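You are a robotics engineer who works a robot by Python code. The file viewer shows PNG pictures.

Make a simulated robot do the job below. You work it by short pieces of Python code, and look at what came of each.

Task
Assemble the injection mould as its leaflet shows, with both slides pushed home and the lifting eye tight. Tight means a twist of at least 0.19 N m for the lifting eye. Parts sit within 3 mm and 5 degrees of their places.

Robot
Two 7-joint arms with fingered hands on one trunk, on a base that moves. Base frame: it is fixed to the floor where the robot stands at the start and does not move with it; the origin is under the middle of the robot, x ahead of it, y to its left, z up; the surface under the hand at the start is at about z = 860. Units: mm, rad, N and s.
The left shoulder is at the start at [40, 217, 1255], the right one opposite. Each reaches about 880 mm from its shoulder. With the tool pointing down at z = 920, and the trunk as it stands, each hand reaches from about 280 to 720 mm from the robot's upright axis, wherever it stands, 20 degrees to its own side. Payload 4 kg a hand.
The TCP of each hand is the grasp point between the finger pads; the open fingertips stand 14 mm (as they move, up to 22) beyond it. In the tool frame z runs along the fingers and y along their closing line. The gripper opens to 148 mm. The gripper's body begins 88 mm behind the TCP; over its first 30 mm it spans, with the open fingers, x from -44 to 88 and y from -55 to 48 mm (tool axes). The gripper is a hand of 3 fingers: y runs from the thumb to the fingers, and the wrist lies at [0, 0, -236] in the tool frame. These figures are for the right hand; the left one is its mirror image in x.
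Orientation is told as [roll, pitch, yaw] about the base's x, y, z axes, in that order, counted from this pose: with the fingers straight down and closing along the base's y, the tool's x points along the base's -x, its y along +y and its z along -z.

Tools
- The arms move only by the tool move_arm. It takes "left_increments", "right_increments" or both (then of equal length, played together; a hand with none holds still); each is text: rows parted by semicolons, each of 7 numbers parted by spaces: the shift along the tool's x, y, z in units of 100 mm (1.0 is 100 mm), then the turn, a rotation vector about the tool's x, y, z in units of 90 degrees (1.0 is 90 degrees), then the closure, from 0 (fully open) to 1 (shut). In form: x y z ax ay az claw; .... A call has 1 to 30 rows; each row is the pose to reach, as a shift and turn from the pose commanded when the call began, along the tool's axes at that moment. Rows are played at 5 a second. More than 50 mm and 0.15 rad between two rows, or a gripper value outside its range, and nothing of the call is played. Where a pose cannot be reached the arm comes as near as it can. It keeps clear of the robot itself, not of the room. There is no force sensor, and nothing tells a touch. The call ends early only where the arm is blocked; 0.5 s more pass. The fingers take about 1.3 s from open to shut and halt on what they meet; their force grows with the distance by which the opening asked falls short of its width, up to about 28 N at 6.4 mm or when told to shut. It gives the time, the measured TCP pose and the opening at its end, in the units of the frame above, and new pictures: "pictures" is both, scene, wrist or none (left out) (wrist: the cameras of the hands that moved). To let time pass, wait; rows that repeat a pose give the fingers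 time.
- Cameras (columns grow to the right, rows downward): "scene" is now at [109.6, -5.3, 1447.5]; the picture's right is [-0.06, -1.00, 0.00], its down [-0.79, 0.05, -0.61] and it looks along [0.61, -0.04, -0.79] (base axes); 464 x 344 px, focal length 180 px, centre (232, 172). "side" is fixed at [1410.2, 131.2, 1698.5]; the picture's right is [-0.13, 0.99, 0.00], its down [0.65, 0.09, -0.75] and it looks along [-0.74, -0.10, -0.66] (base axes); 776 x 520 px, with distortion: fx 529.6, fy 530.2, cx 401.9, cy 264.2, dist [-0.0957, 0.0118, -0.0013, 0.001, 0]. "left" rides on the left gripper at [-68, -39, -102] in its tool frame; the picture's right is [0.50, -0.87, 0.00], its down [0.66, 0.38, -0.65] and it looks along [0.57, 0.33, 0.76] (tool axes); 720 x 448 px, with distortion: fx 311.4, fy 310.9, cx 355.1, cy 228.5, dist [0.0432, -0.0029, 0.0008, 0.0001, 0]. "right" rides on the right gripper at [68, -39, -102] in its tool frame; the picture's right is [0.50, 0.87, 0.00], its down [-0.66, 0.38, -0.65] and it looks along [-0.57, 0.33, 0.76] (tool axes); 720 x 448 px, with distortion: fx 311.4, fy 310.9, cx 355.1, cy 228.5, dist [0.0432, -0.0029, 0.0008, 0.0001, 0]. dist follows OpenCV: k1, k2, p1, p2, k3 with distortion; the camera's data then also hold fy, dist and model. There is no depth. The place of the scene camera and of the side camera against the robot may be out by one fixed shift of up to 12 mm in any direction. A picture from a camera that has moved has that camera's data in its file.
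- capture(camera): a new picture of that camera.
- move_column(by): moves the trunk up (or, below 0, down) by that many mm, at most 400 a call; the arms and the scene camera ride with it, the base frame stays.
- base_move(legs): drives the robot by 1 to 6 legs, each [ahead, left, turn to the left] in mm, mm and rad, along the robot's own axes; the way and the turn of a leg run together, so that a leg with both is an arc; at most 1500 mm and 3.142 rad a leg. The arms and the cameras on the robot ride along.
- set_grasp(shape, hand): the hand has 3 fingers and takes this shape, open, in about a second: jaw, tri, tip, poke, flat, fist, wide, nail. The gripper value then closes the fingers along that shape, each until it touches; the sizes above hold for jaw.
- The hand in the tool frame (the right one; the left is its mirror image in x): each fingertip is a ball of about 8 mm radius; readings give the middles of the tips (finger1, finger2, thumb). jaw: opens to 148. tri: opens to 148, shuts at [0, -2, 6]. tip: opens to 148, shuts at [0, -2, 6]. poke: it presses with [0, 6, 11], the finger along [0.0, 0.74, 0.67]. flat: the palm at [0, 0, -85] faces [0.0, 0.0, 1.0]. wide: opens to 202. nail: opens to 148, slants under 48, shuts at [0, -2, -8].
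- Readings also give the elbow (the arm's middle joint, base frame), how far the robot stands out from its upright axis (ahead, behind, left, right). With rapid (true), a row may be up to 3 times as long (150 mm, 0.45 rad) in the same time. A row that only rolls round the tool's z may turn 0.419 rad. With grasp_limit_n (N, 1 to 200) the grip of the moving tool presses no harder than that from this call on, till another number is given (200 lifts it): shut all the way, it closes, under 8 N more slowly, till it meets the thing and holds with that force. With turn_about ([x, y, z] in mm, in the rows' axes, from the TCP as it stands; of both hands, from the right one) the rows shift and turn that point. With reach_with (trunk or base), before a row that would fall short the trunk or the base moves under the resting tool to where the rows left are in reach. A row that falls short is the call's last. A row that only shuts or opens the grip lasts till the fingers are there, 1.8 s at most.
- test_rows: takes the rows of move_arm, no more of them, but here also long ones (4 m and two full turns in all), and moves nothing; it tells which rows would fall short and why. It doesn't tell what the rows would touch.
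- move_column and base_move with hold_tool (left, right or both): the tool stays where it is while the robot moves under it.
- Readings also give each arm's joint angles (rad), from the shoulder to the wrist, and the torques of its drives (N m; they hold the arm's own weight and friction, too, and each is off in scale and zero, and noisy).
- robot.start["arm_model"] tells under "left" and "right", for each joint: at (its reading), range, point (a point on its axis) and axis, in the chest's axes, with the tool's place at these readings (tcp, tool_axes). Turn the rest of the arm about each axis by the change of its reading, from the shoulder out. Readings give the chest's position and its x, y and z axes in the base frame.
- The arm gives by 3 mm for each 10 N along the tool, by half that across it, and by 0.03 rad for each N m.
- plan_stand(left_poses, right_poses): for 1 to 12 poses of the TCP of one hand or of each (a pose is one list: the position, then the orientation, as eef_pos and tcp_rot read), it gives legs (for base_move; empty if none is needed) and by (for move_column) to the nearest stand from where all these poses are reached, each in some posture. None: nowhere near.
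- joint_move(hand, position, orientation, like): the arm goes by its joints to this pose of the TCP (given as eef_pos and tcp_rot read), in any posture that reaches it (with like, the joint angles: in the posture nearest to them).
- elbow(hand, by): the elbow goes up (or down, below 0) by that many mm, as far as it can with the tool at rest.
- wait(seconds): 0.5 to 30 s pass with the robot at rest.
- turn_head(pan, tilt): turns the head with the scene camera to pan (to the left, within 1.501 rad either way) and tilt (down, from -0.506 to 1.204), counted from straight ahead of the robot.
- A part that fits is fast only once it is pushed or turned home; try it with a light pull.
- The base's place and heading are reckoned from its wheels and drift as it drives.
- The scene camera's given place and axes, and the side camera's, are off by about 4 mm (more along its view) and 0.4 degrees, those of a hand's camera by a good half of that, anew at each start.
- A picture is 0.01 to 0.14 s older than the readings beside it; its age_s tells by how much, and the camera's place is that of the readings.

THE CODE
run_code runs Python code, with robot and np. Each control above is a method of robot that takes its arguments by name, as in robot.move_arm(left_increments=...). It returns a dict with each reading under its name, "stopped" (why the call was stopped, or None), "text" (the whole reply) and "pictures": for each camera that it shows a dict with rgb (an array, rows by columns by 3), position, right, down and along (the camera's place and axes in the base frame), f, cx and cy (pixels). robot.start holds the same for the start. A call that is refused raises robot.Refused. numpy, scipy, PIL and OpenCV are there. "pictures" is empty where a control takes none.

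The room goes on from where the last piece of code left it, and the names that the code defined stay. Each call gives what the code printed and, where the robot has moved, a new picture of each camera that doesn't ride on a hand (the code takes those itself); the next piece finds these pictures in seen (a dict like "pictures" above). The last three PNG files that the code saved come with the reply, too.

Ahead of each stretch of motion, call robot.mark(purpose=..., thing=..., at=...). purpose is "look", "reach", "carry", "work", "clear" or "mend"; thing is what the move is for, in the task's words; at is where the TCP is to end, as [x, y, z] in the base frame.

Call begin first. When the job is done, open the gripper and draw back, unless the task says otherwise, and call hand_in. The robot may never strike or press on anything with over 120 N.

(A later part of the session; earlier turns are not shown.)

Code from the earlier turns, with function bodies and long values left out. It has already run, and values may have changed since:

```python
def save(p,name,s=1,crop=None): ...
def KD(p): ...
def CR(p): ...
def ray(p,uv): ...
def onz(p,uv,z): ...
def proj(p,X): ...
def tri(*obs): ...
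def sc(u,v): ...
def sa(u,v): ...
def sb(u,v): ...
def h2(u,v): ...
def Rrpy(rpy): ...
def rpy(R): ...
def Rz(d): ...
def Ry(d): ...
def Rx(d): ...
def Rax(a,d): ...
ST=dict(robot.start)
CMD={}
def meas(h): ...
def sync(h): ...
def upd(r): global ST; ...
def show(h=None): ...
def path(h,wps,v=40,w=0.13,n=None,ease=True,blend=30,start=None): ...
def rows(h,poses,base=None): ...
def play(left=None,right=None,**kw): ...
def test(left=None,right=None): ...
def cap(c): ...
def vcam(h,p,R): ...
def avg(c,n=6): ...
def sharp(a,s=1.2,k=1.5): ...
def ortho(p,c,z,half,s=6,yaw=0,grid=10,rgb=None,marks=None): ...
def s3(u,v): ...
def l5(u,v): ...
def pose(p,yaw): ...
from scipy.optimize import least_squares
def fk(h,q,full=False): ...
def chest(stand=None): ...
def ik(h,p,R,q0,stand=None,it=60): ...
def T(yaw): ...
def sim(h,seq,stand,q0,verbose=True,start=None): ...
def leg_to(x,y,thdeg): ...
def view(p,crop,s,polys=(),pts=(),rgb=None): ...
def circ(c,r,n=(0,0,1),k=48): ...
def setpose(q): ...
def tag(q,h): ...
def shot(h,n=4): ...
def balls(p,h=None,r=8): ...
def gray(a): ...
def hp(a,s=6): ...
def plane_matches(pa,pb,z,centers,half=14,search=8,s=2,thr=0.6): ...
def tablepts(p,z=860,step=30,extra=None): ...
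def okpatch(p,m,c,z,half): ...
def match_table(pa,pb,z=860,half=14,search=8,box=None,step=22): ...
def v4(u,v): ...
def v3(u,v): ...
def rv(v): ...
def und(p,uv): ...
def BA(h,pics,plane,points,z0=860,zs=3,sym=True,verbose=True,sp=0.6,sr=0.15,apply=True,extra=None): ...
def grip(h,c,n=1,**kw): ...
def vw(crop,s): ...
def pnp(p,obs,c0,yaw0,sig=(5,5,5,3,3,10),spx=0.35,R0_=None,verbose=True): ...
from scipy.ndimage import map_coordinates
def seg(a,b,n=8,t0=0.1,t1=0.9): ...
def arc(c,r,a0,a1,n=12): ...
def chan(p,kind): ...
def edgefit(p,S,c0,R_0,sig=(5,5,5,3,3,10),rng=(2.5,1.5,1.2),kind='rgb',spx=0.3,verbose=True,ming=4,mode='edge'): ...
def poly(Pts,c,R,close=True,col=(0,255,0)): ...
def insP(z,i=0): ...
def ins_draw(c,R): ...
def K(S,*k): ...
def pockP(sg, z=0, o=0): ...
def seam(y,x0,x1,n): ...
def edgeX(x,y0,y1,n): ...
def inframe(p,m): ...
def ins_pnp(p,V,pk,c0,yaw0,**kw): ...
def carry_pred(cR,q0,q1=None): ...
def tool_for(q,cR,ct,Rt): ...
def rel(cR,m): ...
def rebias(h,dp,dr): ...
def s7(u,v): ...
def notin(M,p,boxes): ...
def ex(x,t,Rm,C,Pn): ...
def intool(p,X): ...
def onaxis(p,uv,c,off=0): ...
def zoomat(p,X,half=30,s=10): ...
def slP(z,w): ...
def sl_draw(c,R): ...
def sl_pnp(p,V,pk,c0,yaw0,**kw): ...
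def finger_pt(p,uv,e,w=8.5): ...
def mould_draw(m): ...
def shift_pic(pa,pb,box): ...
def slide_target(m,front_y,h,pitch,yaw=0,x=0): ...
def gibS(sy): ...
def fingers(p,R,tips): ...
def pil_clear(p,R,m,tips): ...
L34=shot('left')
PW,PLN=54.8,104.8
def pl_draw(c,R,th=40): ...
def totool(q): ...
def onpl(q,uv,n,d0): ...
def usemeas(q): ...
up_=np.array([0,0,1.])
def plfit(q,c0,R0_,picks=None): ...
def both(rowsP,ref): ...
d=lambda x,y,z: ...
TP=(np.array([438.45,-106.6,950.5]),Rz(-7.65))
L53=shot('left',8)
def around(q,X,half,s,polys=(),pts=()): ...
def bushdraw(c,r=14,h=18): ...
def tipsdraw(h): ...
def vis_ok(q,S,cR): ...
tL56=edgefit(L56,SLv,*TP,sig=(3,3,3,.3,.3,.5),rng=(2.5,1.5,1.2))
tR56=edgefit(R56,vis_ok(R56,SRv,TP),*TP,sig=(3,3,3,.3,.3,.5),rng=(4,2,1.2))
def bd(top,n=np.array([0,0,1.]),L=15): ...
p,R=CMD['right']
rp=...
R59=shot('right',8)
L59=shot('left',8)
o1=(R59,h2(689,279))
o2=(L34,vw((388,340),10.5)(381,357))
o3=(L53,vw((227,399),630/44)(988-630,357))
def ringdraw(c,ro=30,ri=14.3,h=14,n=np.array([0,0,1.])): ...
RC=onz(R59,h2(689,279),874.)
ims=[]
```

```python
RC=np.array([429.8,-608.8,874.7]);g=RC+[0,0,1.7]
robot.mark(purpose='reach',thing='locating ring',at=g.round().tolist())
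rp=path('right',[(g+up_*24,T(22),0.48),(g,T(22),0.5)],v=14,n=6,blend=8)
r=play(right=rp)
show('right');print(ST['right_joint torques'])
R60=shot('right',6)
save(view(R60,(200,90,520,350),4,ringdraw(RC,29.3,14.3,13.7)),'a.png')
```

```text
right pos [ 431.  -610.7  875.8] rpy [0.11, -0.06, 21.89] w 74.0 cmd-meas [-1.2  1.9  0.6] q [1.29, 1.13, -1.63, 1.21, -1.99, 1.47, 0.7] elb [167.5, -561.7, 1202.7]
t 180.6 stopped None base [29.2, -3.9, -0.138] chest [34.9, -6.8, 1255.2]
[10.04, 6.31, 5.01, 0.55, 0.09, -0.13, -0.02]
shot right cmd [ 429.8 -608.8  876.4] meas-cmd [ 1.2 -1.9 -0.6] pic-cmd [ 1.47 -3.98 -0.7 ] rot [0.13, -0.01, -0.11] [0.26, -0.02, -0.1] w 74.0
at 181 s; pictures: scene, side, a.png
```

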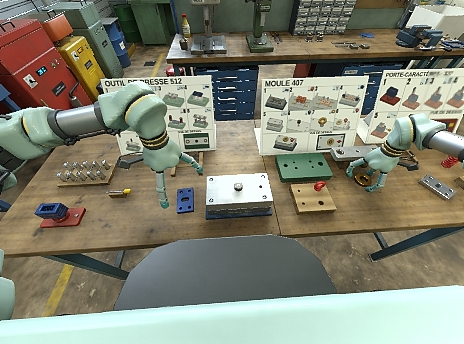

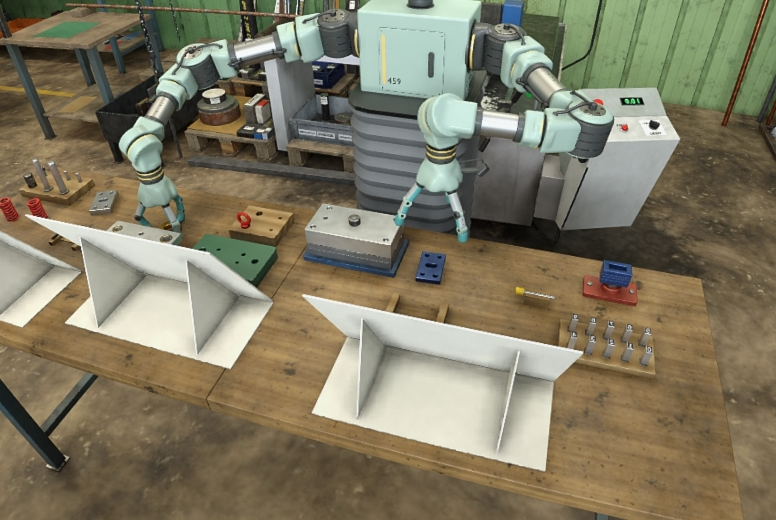

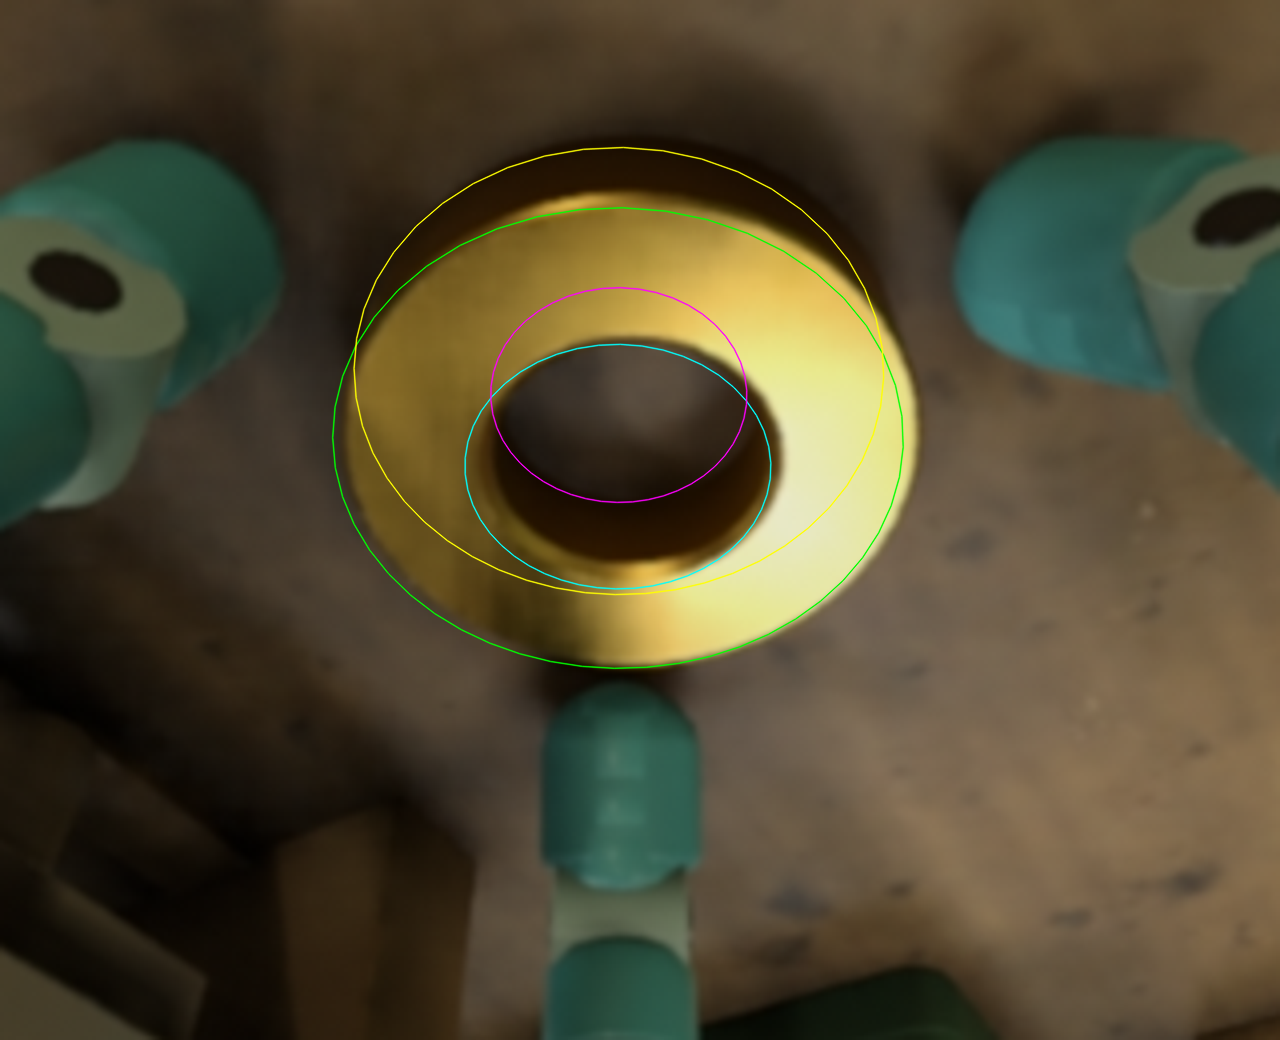

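```python
r=grip('right',1.0,2,grasp_limit_n=12)
show('right');print(ST['right_fingertips'],ST['right_joint torques'])
R61=shot('right',6)
save(view(R61,(200,90,520,350),4,ringdraw(RC,29.3,14.3,13.7)),'a.png')
```

```text
right pos [ 431.1 -610.9  875.3] rpy [0.23, 0.06, 21.94] w 50.1 cmd-meas [-1.3  2.1  1.1] q [1.29, 1.13, -1.63, 1.21, -1.99, 1.47, 0.7] elb [167.5, -561.7, 1202.7]
t 182.2 stopped None base [29.2, -3.9, -0.138] chest [35.0, -6.9, 1255.1]
[[31.5, 19.6, 5.6], [-26.6, 15.8, 6.0], [0.4, -32.0, 6.2]] [9.87, 5.11, 4.6, 0.93, 0.08, 0.04, 0.03]
shot right cmd [ 429.8 -608.8  876.4] meas-cmd [ 1.3 -2.1 -1.1] pic-cmd [ 1.55 -4.19 -1.27] rot [0.19, 0.14, -0.06] [0.24, 0.03, -0.07] w 50.1
at 182 s; pictures: scene, side, a.png
```

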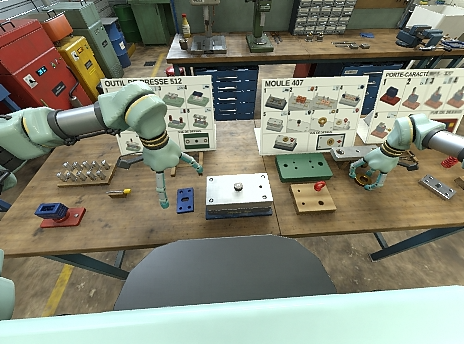

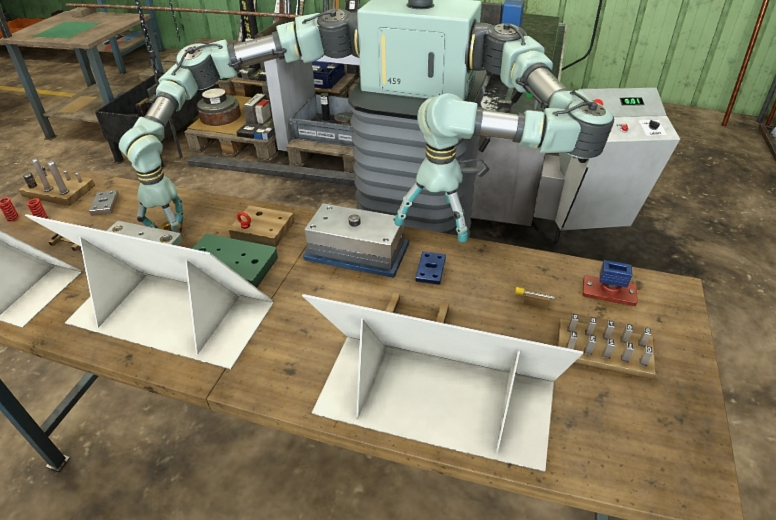

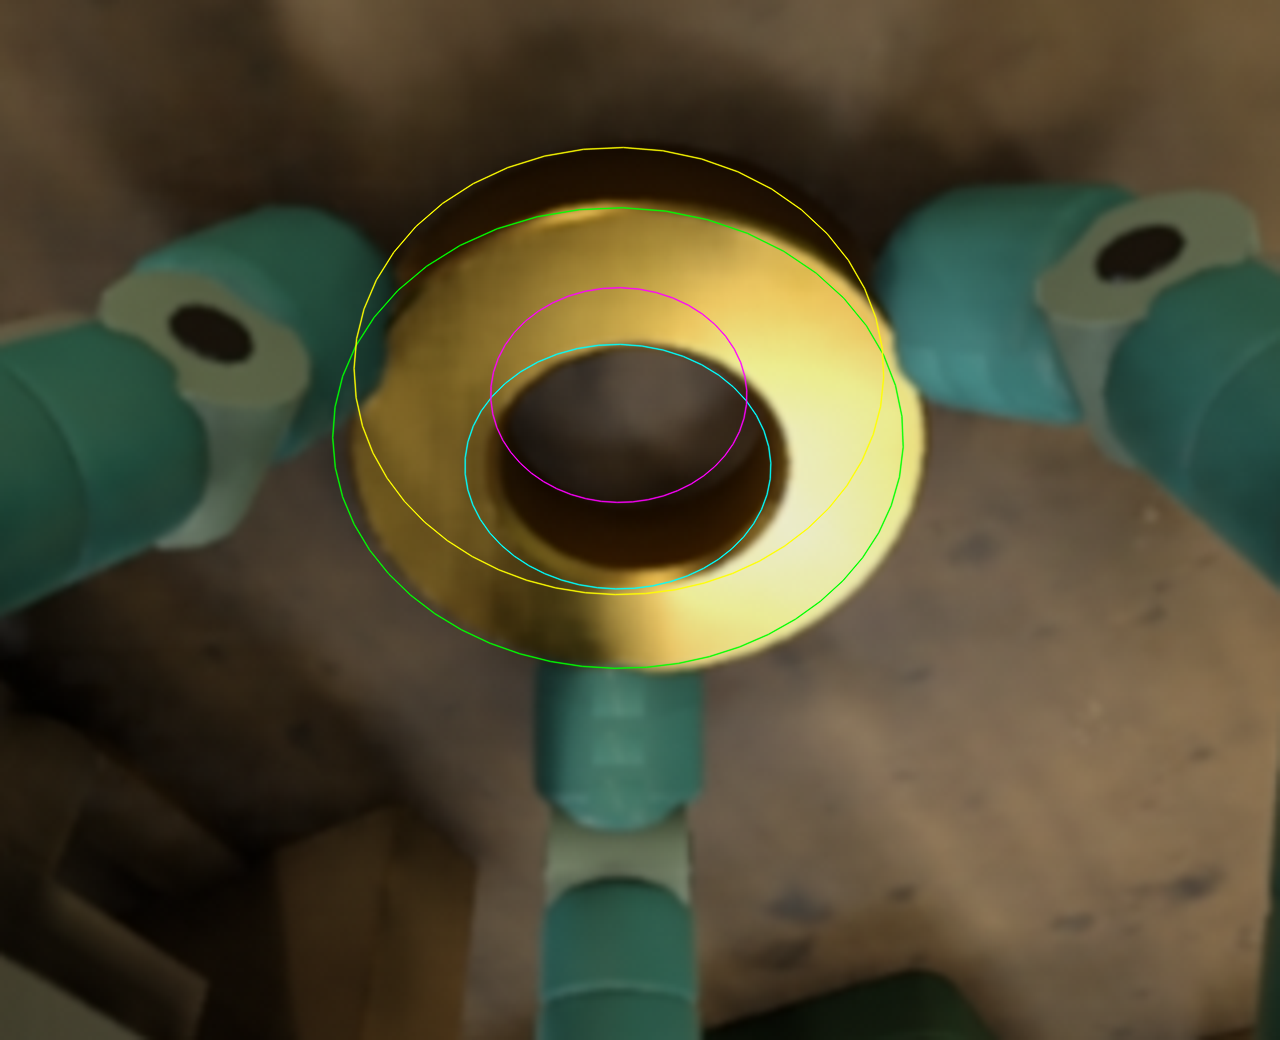

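```python
p,R=CMD['right']
tg=np.array([441.0,-109.0,994.])
robot.mark(purpose='carry',thing='locating ring',at=[441,-109,966])
rp=[(p+up_*z,R,1.0) for z in(3,10,22)]
rp+=path('right',[(p+[-4,10,62],R,1),(np.array([426,-500,985.]),R,1),(np.array([438,-170,1002.]),R,1),(tg,R,1)],v=38,start=(p+up_*22,R,1.0),blend=35)
print(np.array([x[0] for x in rp]))
r=play(right=rp)
show('right');print(ST['right_fingertips'],ST['right_joint torques'])
R62=shot('right',8);L62=shot('left',8)
save(view(R62,(200,60,520,350),4,pl_draw(*tR56)),'a.png');save(view(inframe(L62,tL56),(190,280,350,420),8,bd(np.array([0,0,16.]))[:2]),'b.png')
```

```text
[[ 429.8  -608.8   879.4 ]
 [ 429.8  -608.8   886.4 ]
 [ 429.8  -608.8   898.4 ]
 [ 428.59 -605.78  910.47]
 [ 426.42 -596.55  934.09]
 [ 425.86 -568.43  952.73]
 [ 425.93 -536.12  967.96]
 [ 426.23 -503.18  980.66]
 [ 427.15 -468.56  986.59]
 [ 428.44 -432.92  988.46]
 [ 429.74 -397.27  990.29]
 [ 431.03 -361.62  992.13]
 [ 432.33 -325.97  993.96]
 [ 433.62 -290.33  995.8 ]
 [ 434.92 -254.68  997.64]
 [ 436.22 -219.03  999.47]
 [ 437.54 -183.4  1000.87]
 [ 439.09 -147.91  999.  ]
 [ 440.39 -121.38  995.62]
 [ 441.   -109.    994.  ]]
right pos [ 442.8 -110.5  992.9] rpy [0.23, 0.06, 21.94] w 50.6 cmd-meas [-1.8  1.5  1.1] q [1.48, 0.39, -1.52, 1.96, -2.29, 1.96, 1.97] elb [366.6, -380.0, 1224.8]
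t 187.5 stopped None base [29.2, -3.8, -0.136] chest [35.0, -3.9, 1252.0]
[[32.1, 18.4, 5.0], [-26.6, 15.8, 6.0], [0.4, -32.0, 6.2]] [13.14, 0.86, 5.93, 1.67, 0.02, -0.18, 0.02]
shot right cmd [ 441. -109.  994.] meas-cmd [ 1.8 -1.5 -1.1] pic-cmd [ 2.23 -2.48 -0.94] rot [0.19, 0.14, -0.06] [0.17, 0.02, -0.03] w 50.6
shot left cmd [ 470.   90. 1010.] meas-cmd [ 1.9 -2.9 -1.1] pic-cmd [ 3.15 -2.49 -1.97] rot [0.0, 0.16, -0.07] [0.01, 0.16, -0.13] w 147.6
at 187 s; pictures: scene, side, a.png, b.png
```

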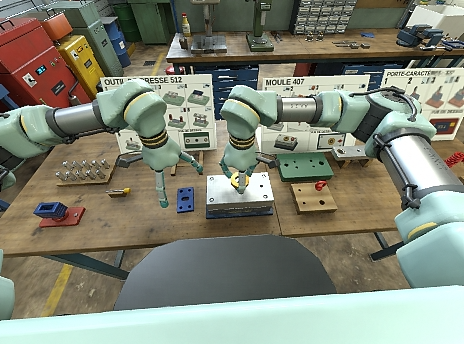

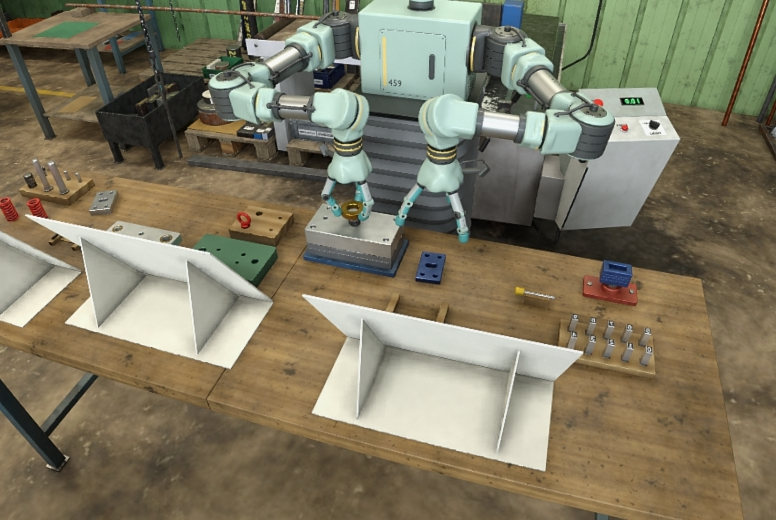

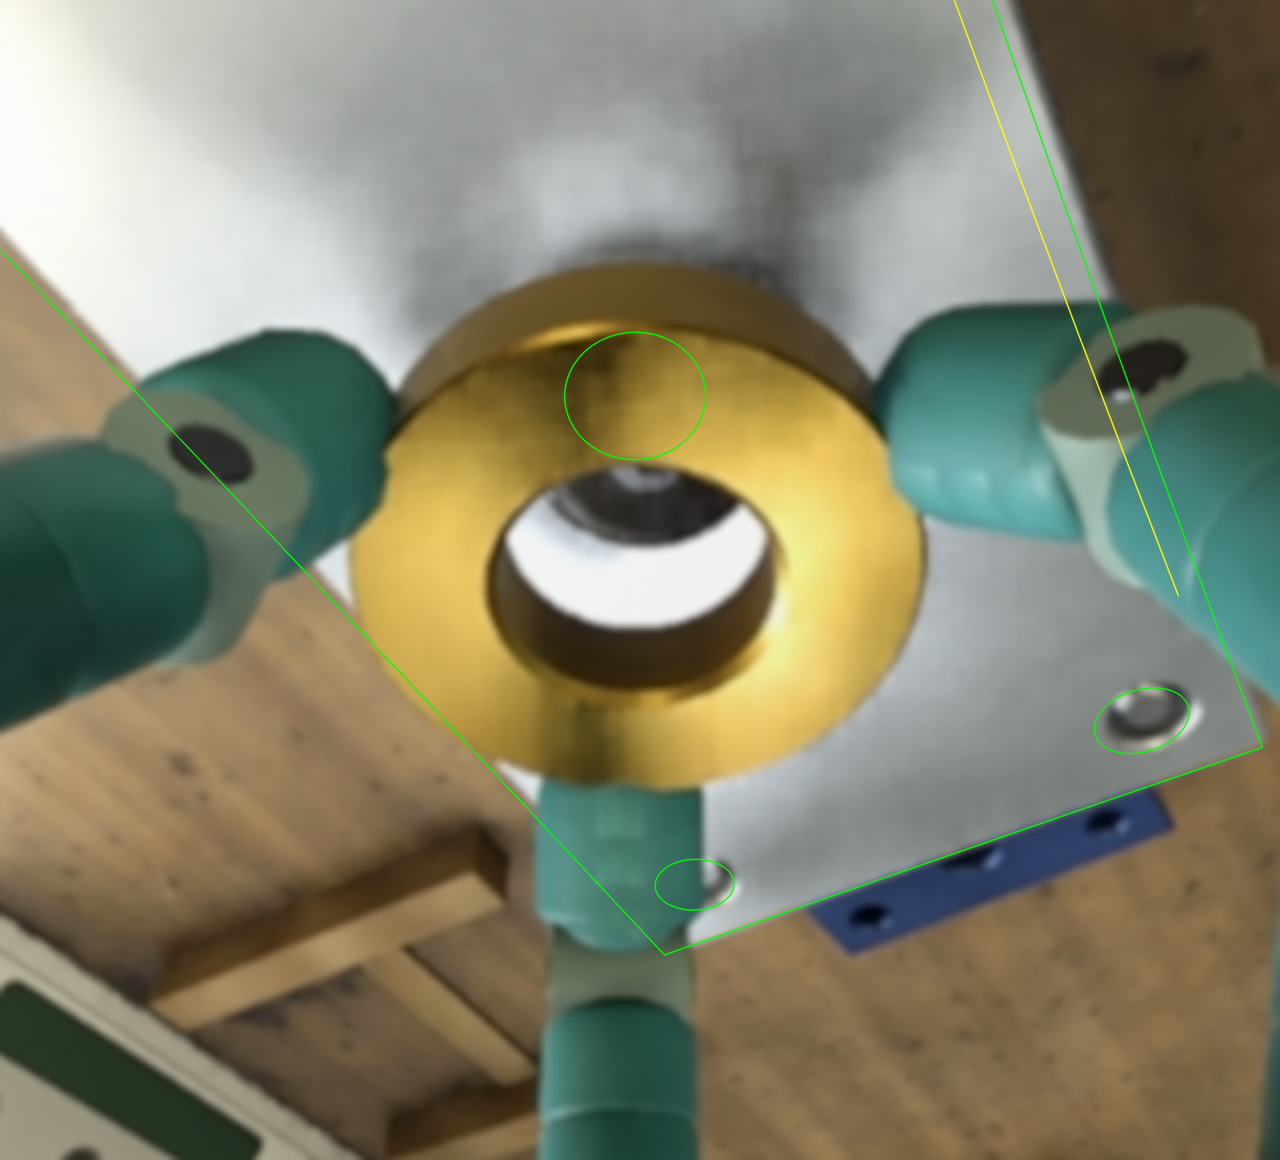

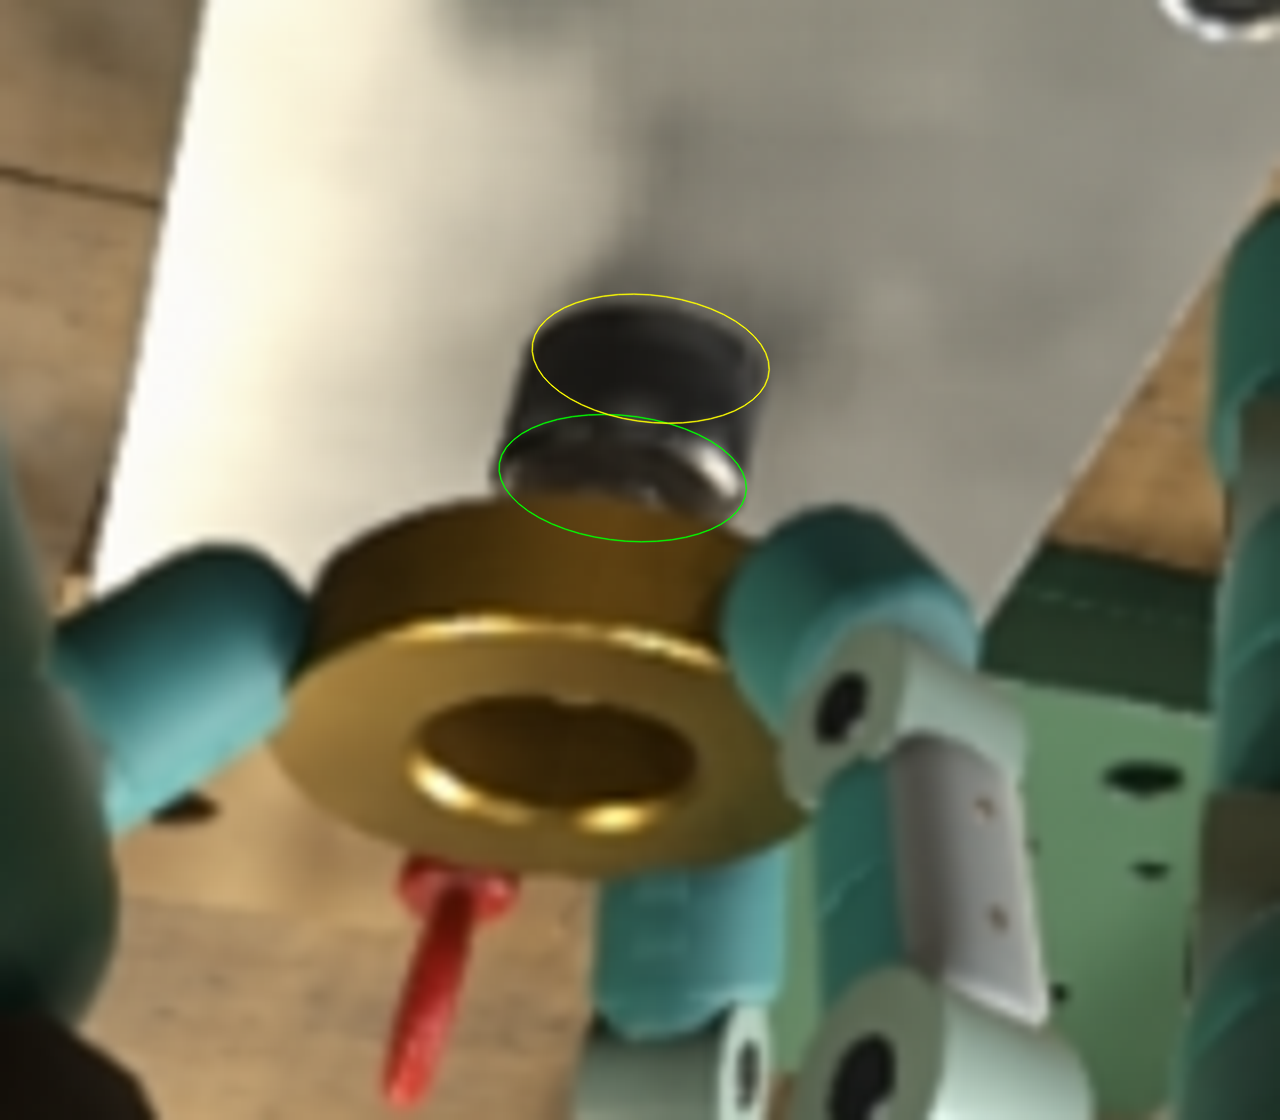

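```python
def silfit(qs,Ss,c0,sig=(4,4,4),rng=(3,1.5,1.2),R_=np.eye(3),srot=(.01,.01,.01),verbose=True):
    """joint edge fit of one part in several pictures (all in one frame)"""
    x=np.zeros(6);c0=np.array(c0,float)
    W=lambda x,Y:Y@(rv(np.radians(x[3:]))@R_).T+c0+x[:3]
    for rr in rng:
        O=[]
        for q,S in zip(qs,Ss):
            X=np.array([s[0] for s in S]);Tn=np.array([s[1] for s in S]);im=q['rgb'].astype(float)
            uv=proj(q,W(x,X));t=proj(q,W(x,X+Tn*0.5))-uv;t/=np.linalg.norm(t,axis=1)[:,None];nn=np.c_[-t[:,1],t[:,0]]
            ds=np.arange(-rr,rr+1e-6,0.1);obs=[];ok=[]
            for i in range(len(X)):
                prof=lambda o:np.mean([np.stack([map_coordinates(im[...,k],[(uv[i,1]+nn[i,1]*(ds+o)+t[i,1]*l),(uv[i,0]+nn[i,0]*(ds+o)+t[i,0]*l)],order=1,mode='nearest') for k in range(3)],-1) for l in(-1,0,1)],0)
                g=np.linalg.norm(prof(0.6)-prof(-0.6),axis=1);j=g.argmax();w=np.clip(g-0.8*g[j],0,None)*(np.abs(ds-ds[j])<0.9)
                ok.append(g[j]>4 and 0<j<len(ds)-1);obs.append(uv[i]+nn[i]*((w@ds)/w.sum() if w.sum()>0 else 0))
            O.append((q,X,np.array(obs),nn,np.array(ok)))
        def f(x):
            e=np.concatenate([(((proj(q,W(x,X))-obs)*nn).sum(1)/0.3)[ok] for q,X,obs,nn,ok in O]);return np.r_[e/np.sqrt(np.sqrt(1+(e/1.5)**2)),x/np.r_[sig,srot]]
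        s=least_squares(f,x);x=s.x
    sd=np.sqrt(np.diag(np.linalg.inv(s.jac.T@s.jac)))
    if verbose:
        print('c',c0+x[:3],'rot',x[3:],'sd',sd)
        for q,X,obs,nn,ok in O: print('  ',np.round(np.where(ok,((proj(q,W(x,X))-obs)*nn).sum(1),np.nan),1))
    return c0+x[:3],rv(np.radians(x[3:]))@R_
# left camera: plate and bush head together
SB=arc((0,0,0),13.6,20,160,8)+seg((-13.6,0,2),(-13.6,0,13),3)+seg((13.6,0,2),(13.6,0,13),3)
SLv2=seg((-PW,PLN,0),(PW,PLN,0),8)+seg((-PW-.2,-60,0),(-PW-.2,95,0),10)+seg((PW+.2,50,0),(PW+.2,100,0),5)+seg((PW+.2,-45,0),(PW+.2,-10,0),4)+arc((40,89.6,0),7.1,0,340,10)+arc((-40,89.6,0),7.1,0,340,10)+SB
tL62=edgefit(L62,SLv2,*TP,sig=(2,2,2,.2,.2,.4),rng=(2.5,1.5,1.2))
SRv2=seg((PW+.2,-50,0),(PW+.2,-8,0),6)+seg((PW+.2,40,0),(PW+.2,55,0),2)+seg((-PW-.2,0,0),(-PW-.2,35,0),6)+seg((-50,PLN,0),(40,PLN,0),8)+arc((-40,89.6,0),7.1,0,340,10)+arc((0,0,15),13.6,20,100,6)
tR62=edgefit(R62,vis_ok(R62,SRv2,TP),*tR56,sig=(3,3,3,.3,.3,.4),rng=(4,2,1.2));print(np.round(edgefit.e,1))
QL=inframe(L62,tL62);QR=inframe(R62,tR62)
top,e=tri((QL,vw((190,280),8)(552,763)),(QR,vw((200,60),4)(637,590)));print(top,e)
SrR=arc((0,0,-13.7),29.3,205,275,8)+arc((0,0,-0.7),29.3,-25,35,6)+arc((0,0,-0.7),29.3,85,150,6)+arc((0,0,-13.2),14.1,10,110,8)
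SrL=arc((0,0,-13.7),29.3,115,165,6)+arc((0,0,-0.7),29.3,200,330,12)
rg=silfit([QR,QL],[SrR,SrL],top,srot=(2,2,.01))
n=rg[1][:,2]
save(view(QR,(270,110,450,270),7,ringdraw(rg[0],29.3,14.1,13.7,n)+bd(np.array([0,0,16.]))[:2]),'a.png');save(view(QL,(210,305,310,405),11,ringdraw(rg[0],29.3,14.1,13.7,n)+bd(np.array([0,0,16.]))[:2]),'b.png')
```

```text
fit c [437.31, -107.03, 948.89] rpy [-0.48, 0.17, -7.62] sd [0.07, 0.27, 0.2, 0.11, 0.13, 0.07] n 53 / 61 rms 0.42
fit c [438.32, -107.12, 949.23] rpy [0.29, 0.25, -7.24] sd [0.08, 0.18, 0.2, 0.07, 0.16, 0.09] n 28 / 38 rms 0.26
[ 0.3  0.1  nan  nan  nan  nan  nan -0.4 -0.1 -0.1  0.1  nan  nan  nan -0.1 -0.1 -0.2 -0.   0.2  0.1  0.  -0.2  0.5  nan -0.3 -0.1 -0.2  nan  0.3 -0.6 -0.6
  0.2 -0.4 -0.1 -0.   0.   0.1  0. ]
[-0.01 -1.9  44.58] [0.0, 0.0]
c [ 0.62 -1.54 44.93] rot [1.19 0.41 0.  ] sd [0.08 0.06 0.06 0.17 0.23 0.01]
   [-0.4 -0.1 -0.4 -0.   0.   0.   0.3  0.1  nan  nan  1.   0.7  0.2  0.9  nan  nan  0.9  0.7  0.2 -0.2 -0.7 -0.6 -0.5 -0.1 -0.1 -0.2 -0.1 -0.2]
   [-0.1 -0.1  0.2  0.4  0.5  0.5  0.5  0.4  0.1 -0.1 -0.1 -0.2  nan -0.3 -0.1  0.3 -0.1  0.1]
at 187 s; pictures: a.png, b.png
```

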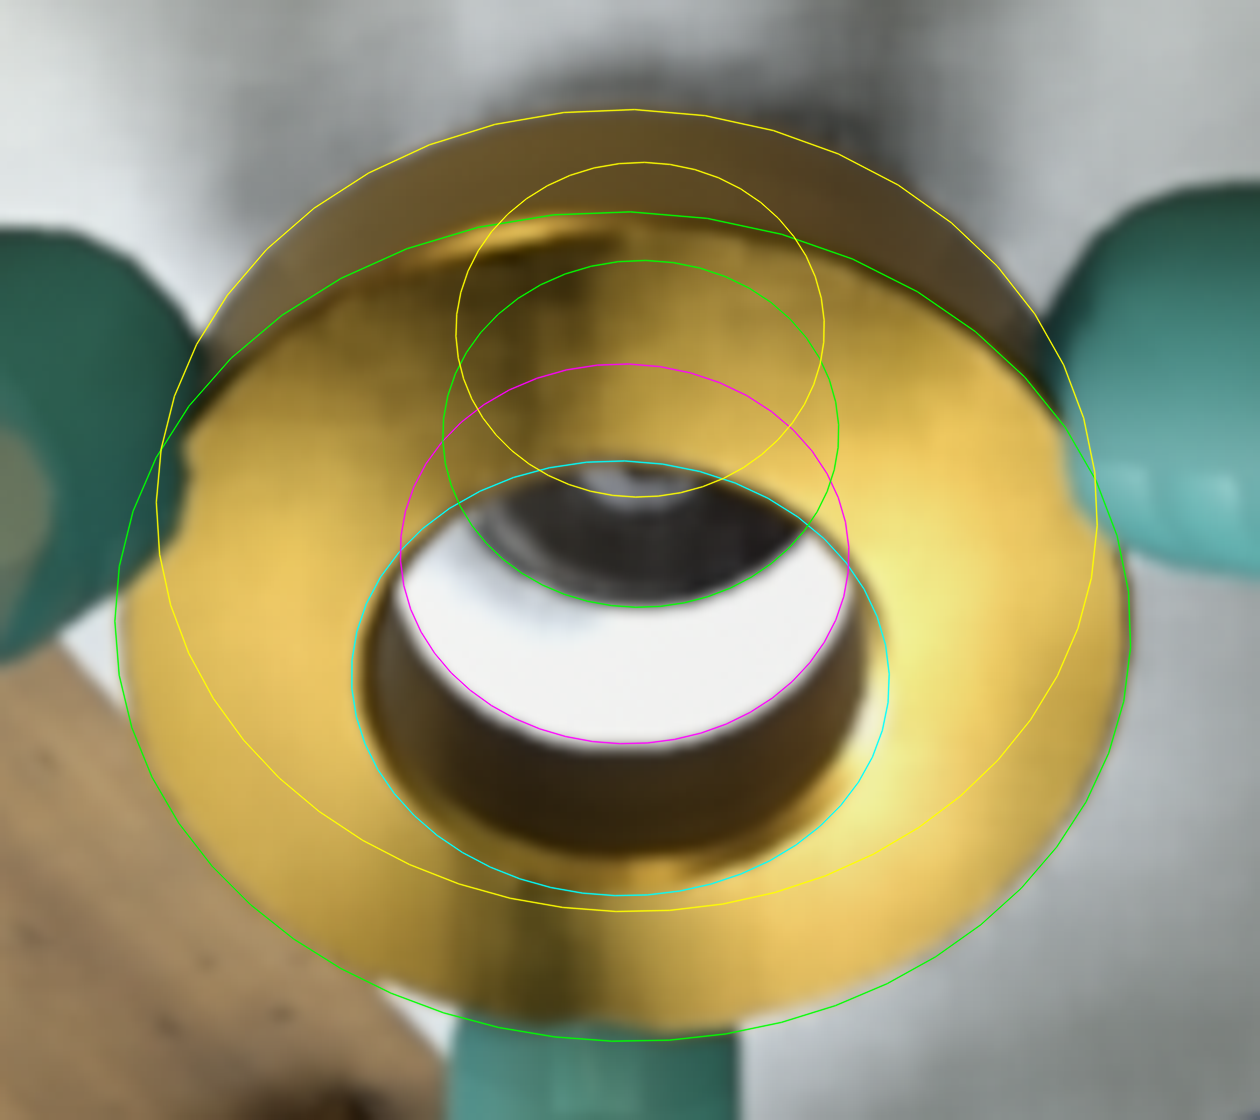

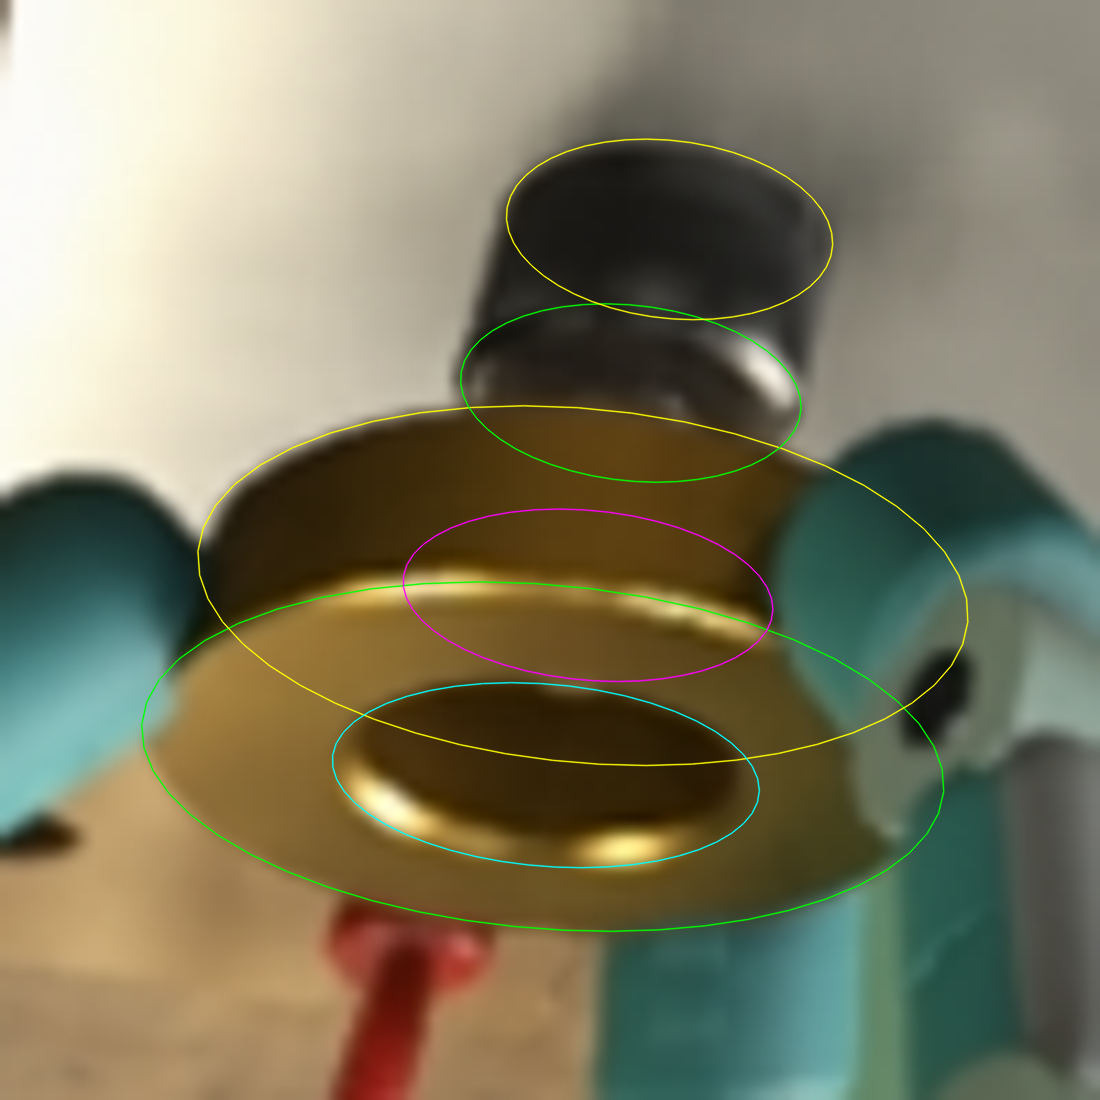

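```python
p,R=CMD['right'];dd=TP[1]@np.array([-0.6,1.4,0])
rp=[(p+dd*s-up_*z,R,1.0) for s,z in[(0.5,2),(1,7),(1,11),(1,14.5),(1,18),(1,22),(1,26),(1,29),(1,31)]]
r=play(right=rp)
show('right');print(ST['right_fingertips'],ST['right_joint torques'])
R63=shot('right',8);L63=shot('left',8)
save(view(R63,(200,90,520,350),4),'a.png');save(view(inframe(L63,tL62),(205,285,335,385),10,ringdraw(np.array([0,0,13.7]),29.3,14.1,13.7)),'b.png')
```

```text
right pos [ 442.5 -108.3  964.3] rpy [0.11, 0.06, 21.89] w 50.6 cmd-meas [-1.91  0.77 -1.3 ] q [1.43, 0.38, -1.56, 1.95, -2.34, 1.92, 1.99] elb [366.7, -378.8, 1201.5]
t 189.6 stopped None base [29.2, -3.9, -0.138] chest [34.5, -4.0, 1252.1]
[[32.1, 18.4, 5.0], [-26.6, 15.8, 6.0], [0.4, -32.0, 6.2]] [13.91, -0.02, 5.3, 1.49, -0.01, -0.33, -0.04]
shot right cmd [ 440.59 -107.53  963.  ] meas-cmd [ 1.91 -0.77  1.3 ] pic-cmd [ 0.93 -3.38  0.27] rot [0.08, 0.1, -0.11] [0.07, 0.0, -0.08] w 50.6
shot left cmd [ 470.   90. 1010.] meas-cmd [ 1.6 -3.  -0.9] pic-cmd [ 2.88 -2.59 -1.77] rot [0.0, 0.16, -0.18] [0.01, 0.14, -0.14] w 147.6
at 190 s; pictures: scene, side, a.png, b.png
```

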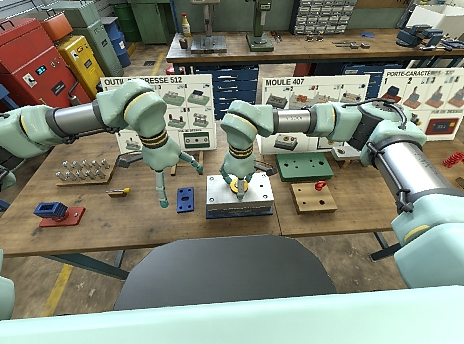

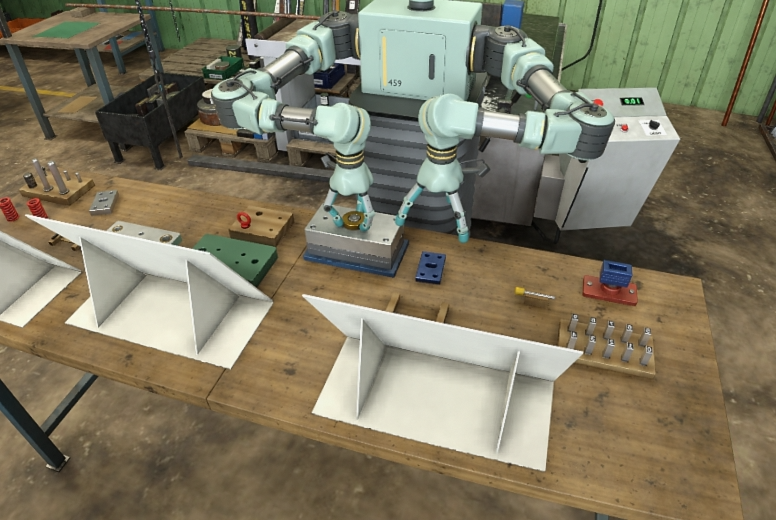

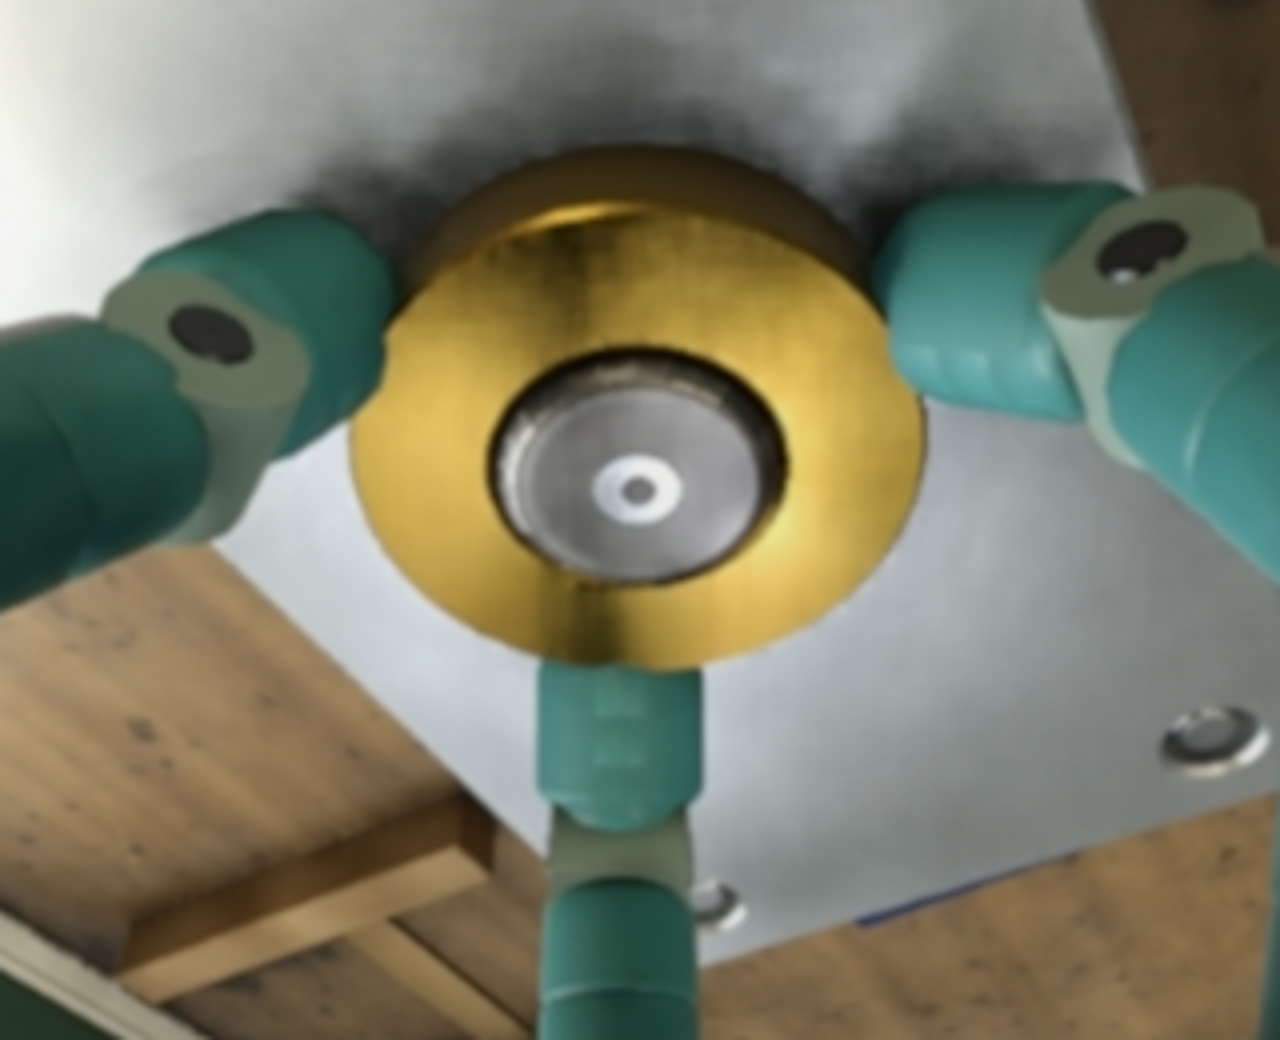

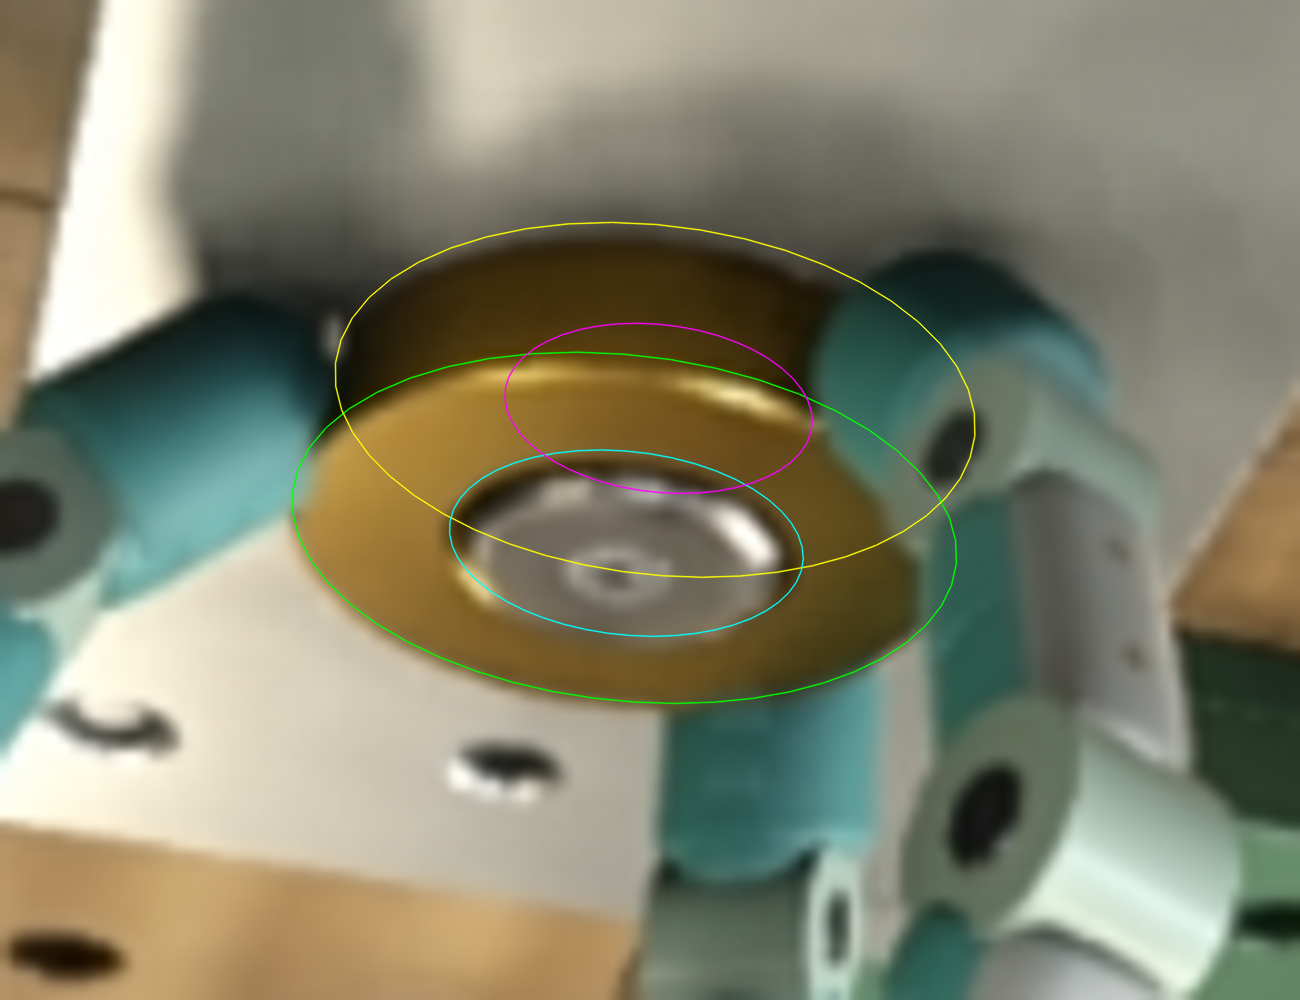

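```python
p,R=CMD['right']
r=play(right=[(p-up_*1.5,R,1.0)])
print(ST['right_joint torques'],ST['right_eef_pos'])
robot.mark(purpose='clear',thing='locating ring',at=(p+up_*35).round().tolist())
r=play(right=[(p+up_*0.5,R,0.6),(p+up_*1.5,R,0.45)])
print(ST['right_joint torques'],ST['right_eef_pos'],ST['right_fingertips'])
R64=shot('right',8);L64=shot('left',8)
save(view(inframe(L64,tL62),(205,285,335,385),10,ringdraw(np.array([0,0,13.7]),29.3,14.1,13.7)),'b.png')
pics={k:v for k,v in globals().items() if isinstance(v,dict) and 'rgb' in v and 'position' in v and k[0] in 'LR' and k[1:].isdigit()}
for X in [np.array([[650,-430,900.]]),np.array([[411,-405,915.]])]:
    out=[]
    for k,q in pics.items():
        Xc=((X-q['position'])@CR(q))[0]
        if Xc[2]>30 and abs(Xc[0]/Xc[2])<1.1 and abs(Xc[1]/Xc[2])<0.7: out.append((round(float(np.linalg.norm(Xc))),k,proj(q,X)[0].round().tolist()))
    print(sorted(out)[:16])
```

```text
[12.58, 1.54, 4.91, 1.65, -0.2, -0.42, 0.02] [442.6, -108.2, 964.2]
[13.13, 1.34, 5.63, 1.97, 0.05, -0.03, 0.07] [442.1, -108.6, 964.6] [[42.2, 24.9, 6.4], [-39.7, 23.1, 5.5], [1.0, -46.5, 6.9]]
shot right cmd [ 440.59 -107.53  964.5 ] meas-cmd [ 1.51 -1.07  0.1 ] pic-cmd [ 0.35 -3.78  0.56] rot [0.19, 0.14, -0.11] [0.14, 0.1, 0.01] w 77.7
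shot left cmd [ 470.   90. 1010.] meas-cmd [ 1.8 -3.  -1.1] pic-cmd [ 3.05 -2.59 -1.87] rot [0.0, 0.16, -0.18] [0.01, 0.16, -0.14] w 147.6
[(329, 'R4', [123.0, 389.0]), (329, 'R5', [123.0, 389.0]), (341, 'R3', [148.0, 353.0]), (346, 'R6', [154.0, 335.0]), (358, 'R2', [171.0, 309.0]), (369, 'R54', [80.0, 394.0]), (369, 'R55', [80.0, 394.0]), (380, 'R11', [117.0, 411.0]), (381, 'R59', [290.0, 400.0]), (382, 'R14', [94.0, 263.0]), (382, 'R35', [94.0, 263.0]), (382, 'R36', [94.0, 263.0]), (382, 'R37', [94.0, 263.0]), (382, 'R38', [94.0, 263.0]), (382, 'R40', [94.0, 263.0]), (382, 'R43', [94.0, 263.0])]
[(121, 'R4', [133.0, 140.0]), (121, 'R5', [133.0, 140.0]), (144, 'R3', [184.0, 110.0]), (150, 'R54', [242.0, 267.0]), (150, 'R55', [242.0, 267.0]), (157, 'R6', [192.0, 92.0]), (159, 'R11', [121.0, 246.0]), (168, 'R10', [147.0, 219.0]), (180, 'R2', [220.0, 74.0]), (187, 'R53', [267.0, 206.0]), (210, 'R14', [296.0, 142.0]), (210, 'R35', [296.0, 142.0]), (210, 'R36', [296.0, 142.0]), (210, 'R37', [296.0, 142.0]), (210, 'R38', [296.0, 142.0]), (210, 'R40', [296.0, 142.0])]
at 191 s; pictures: scene, side, b.png
```

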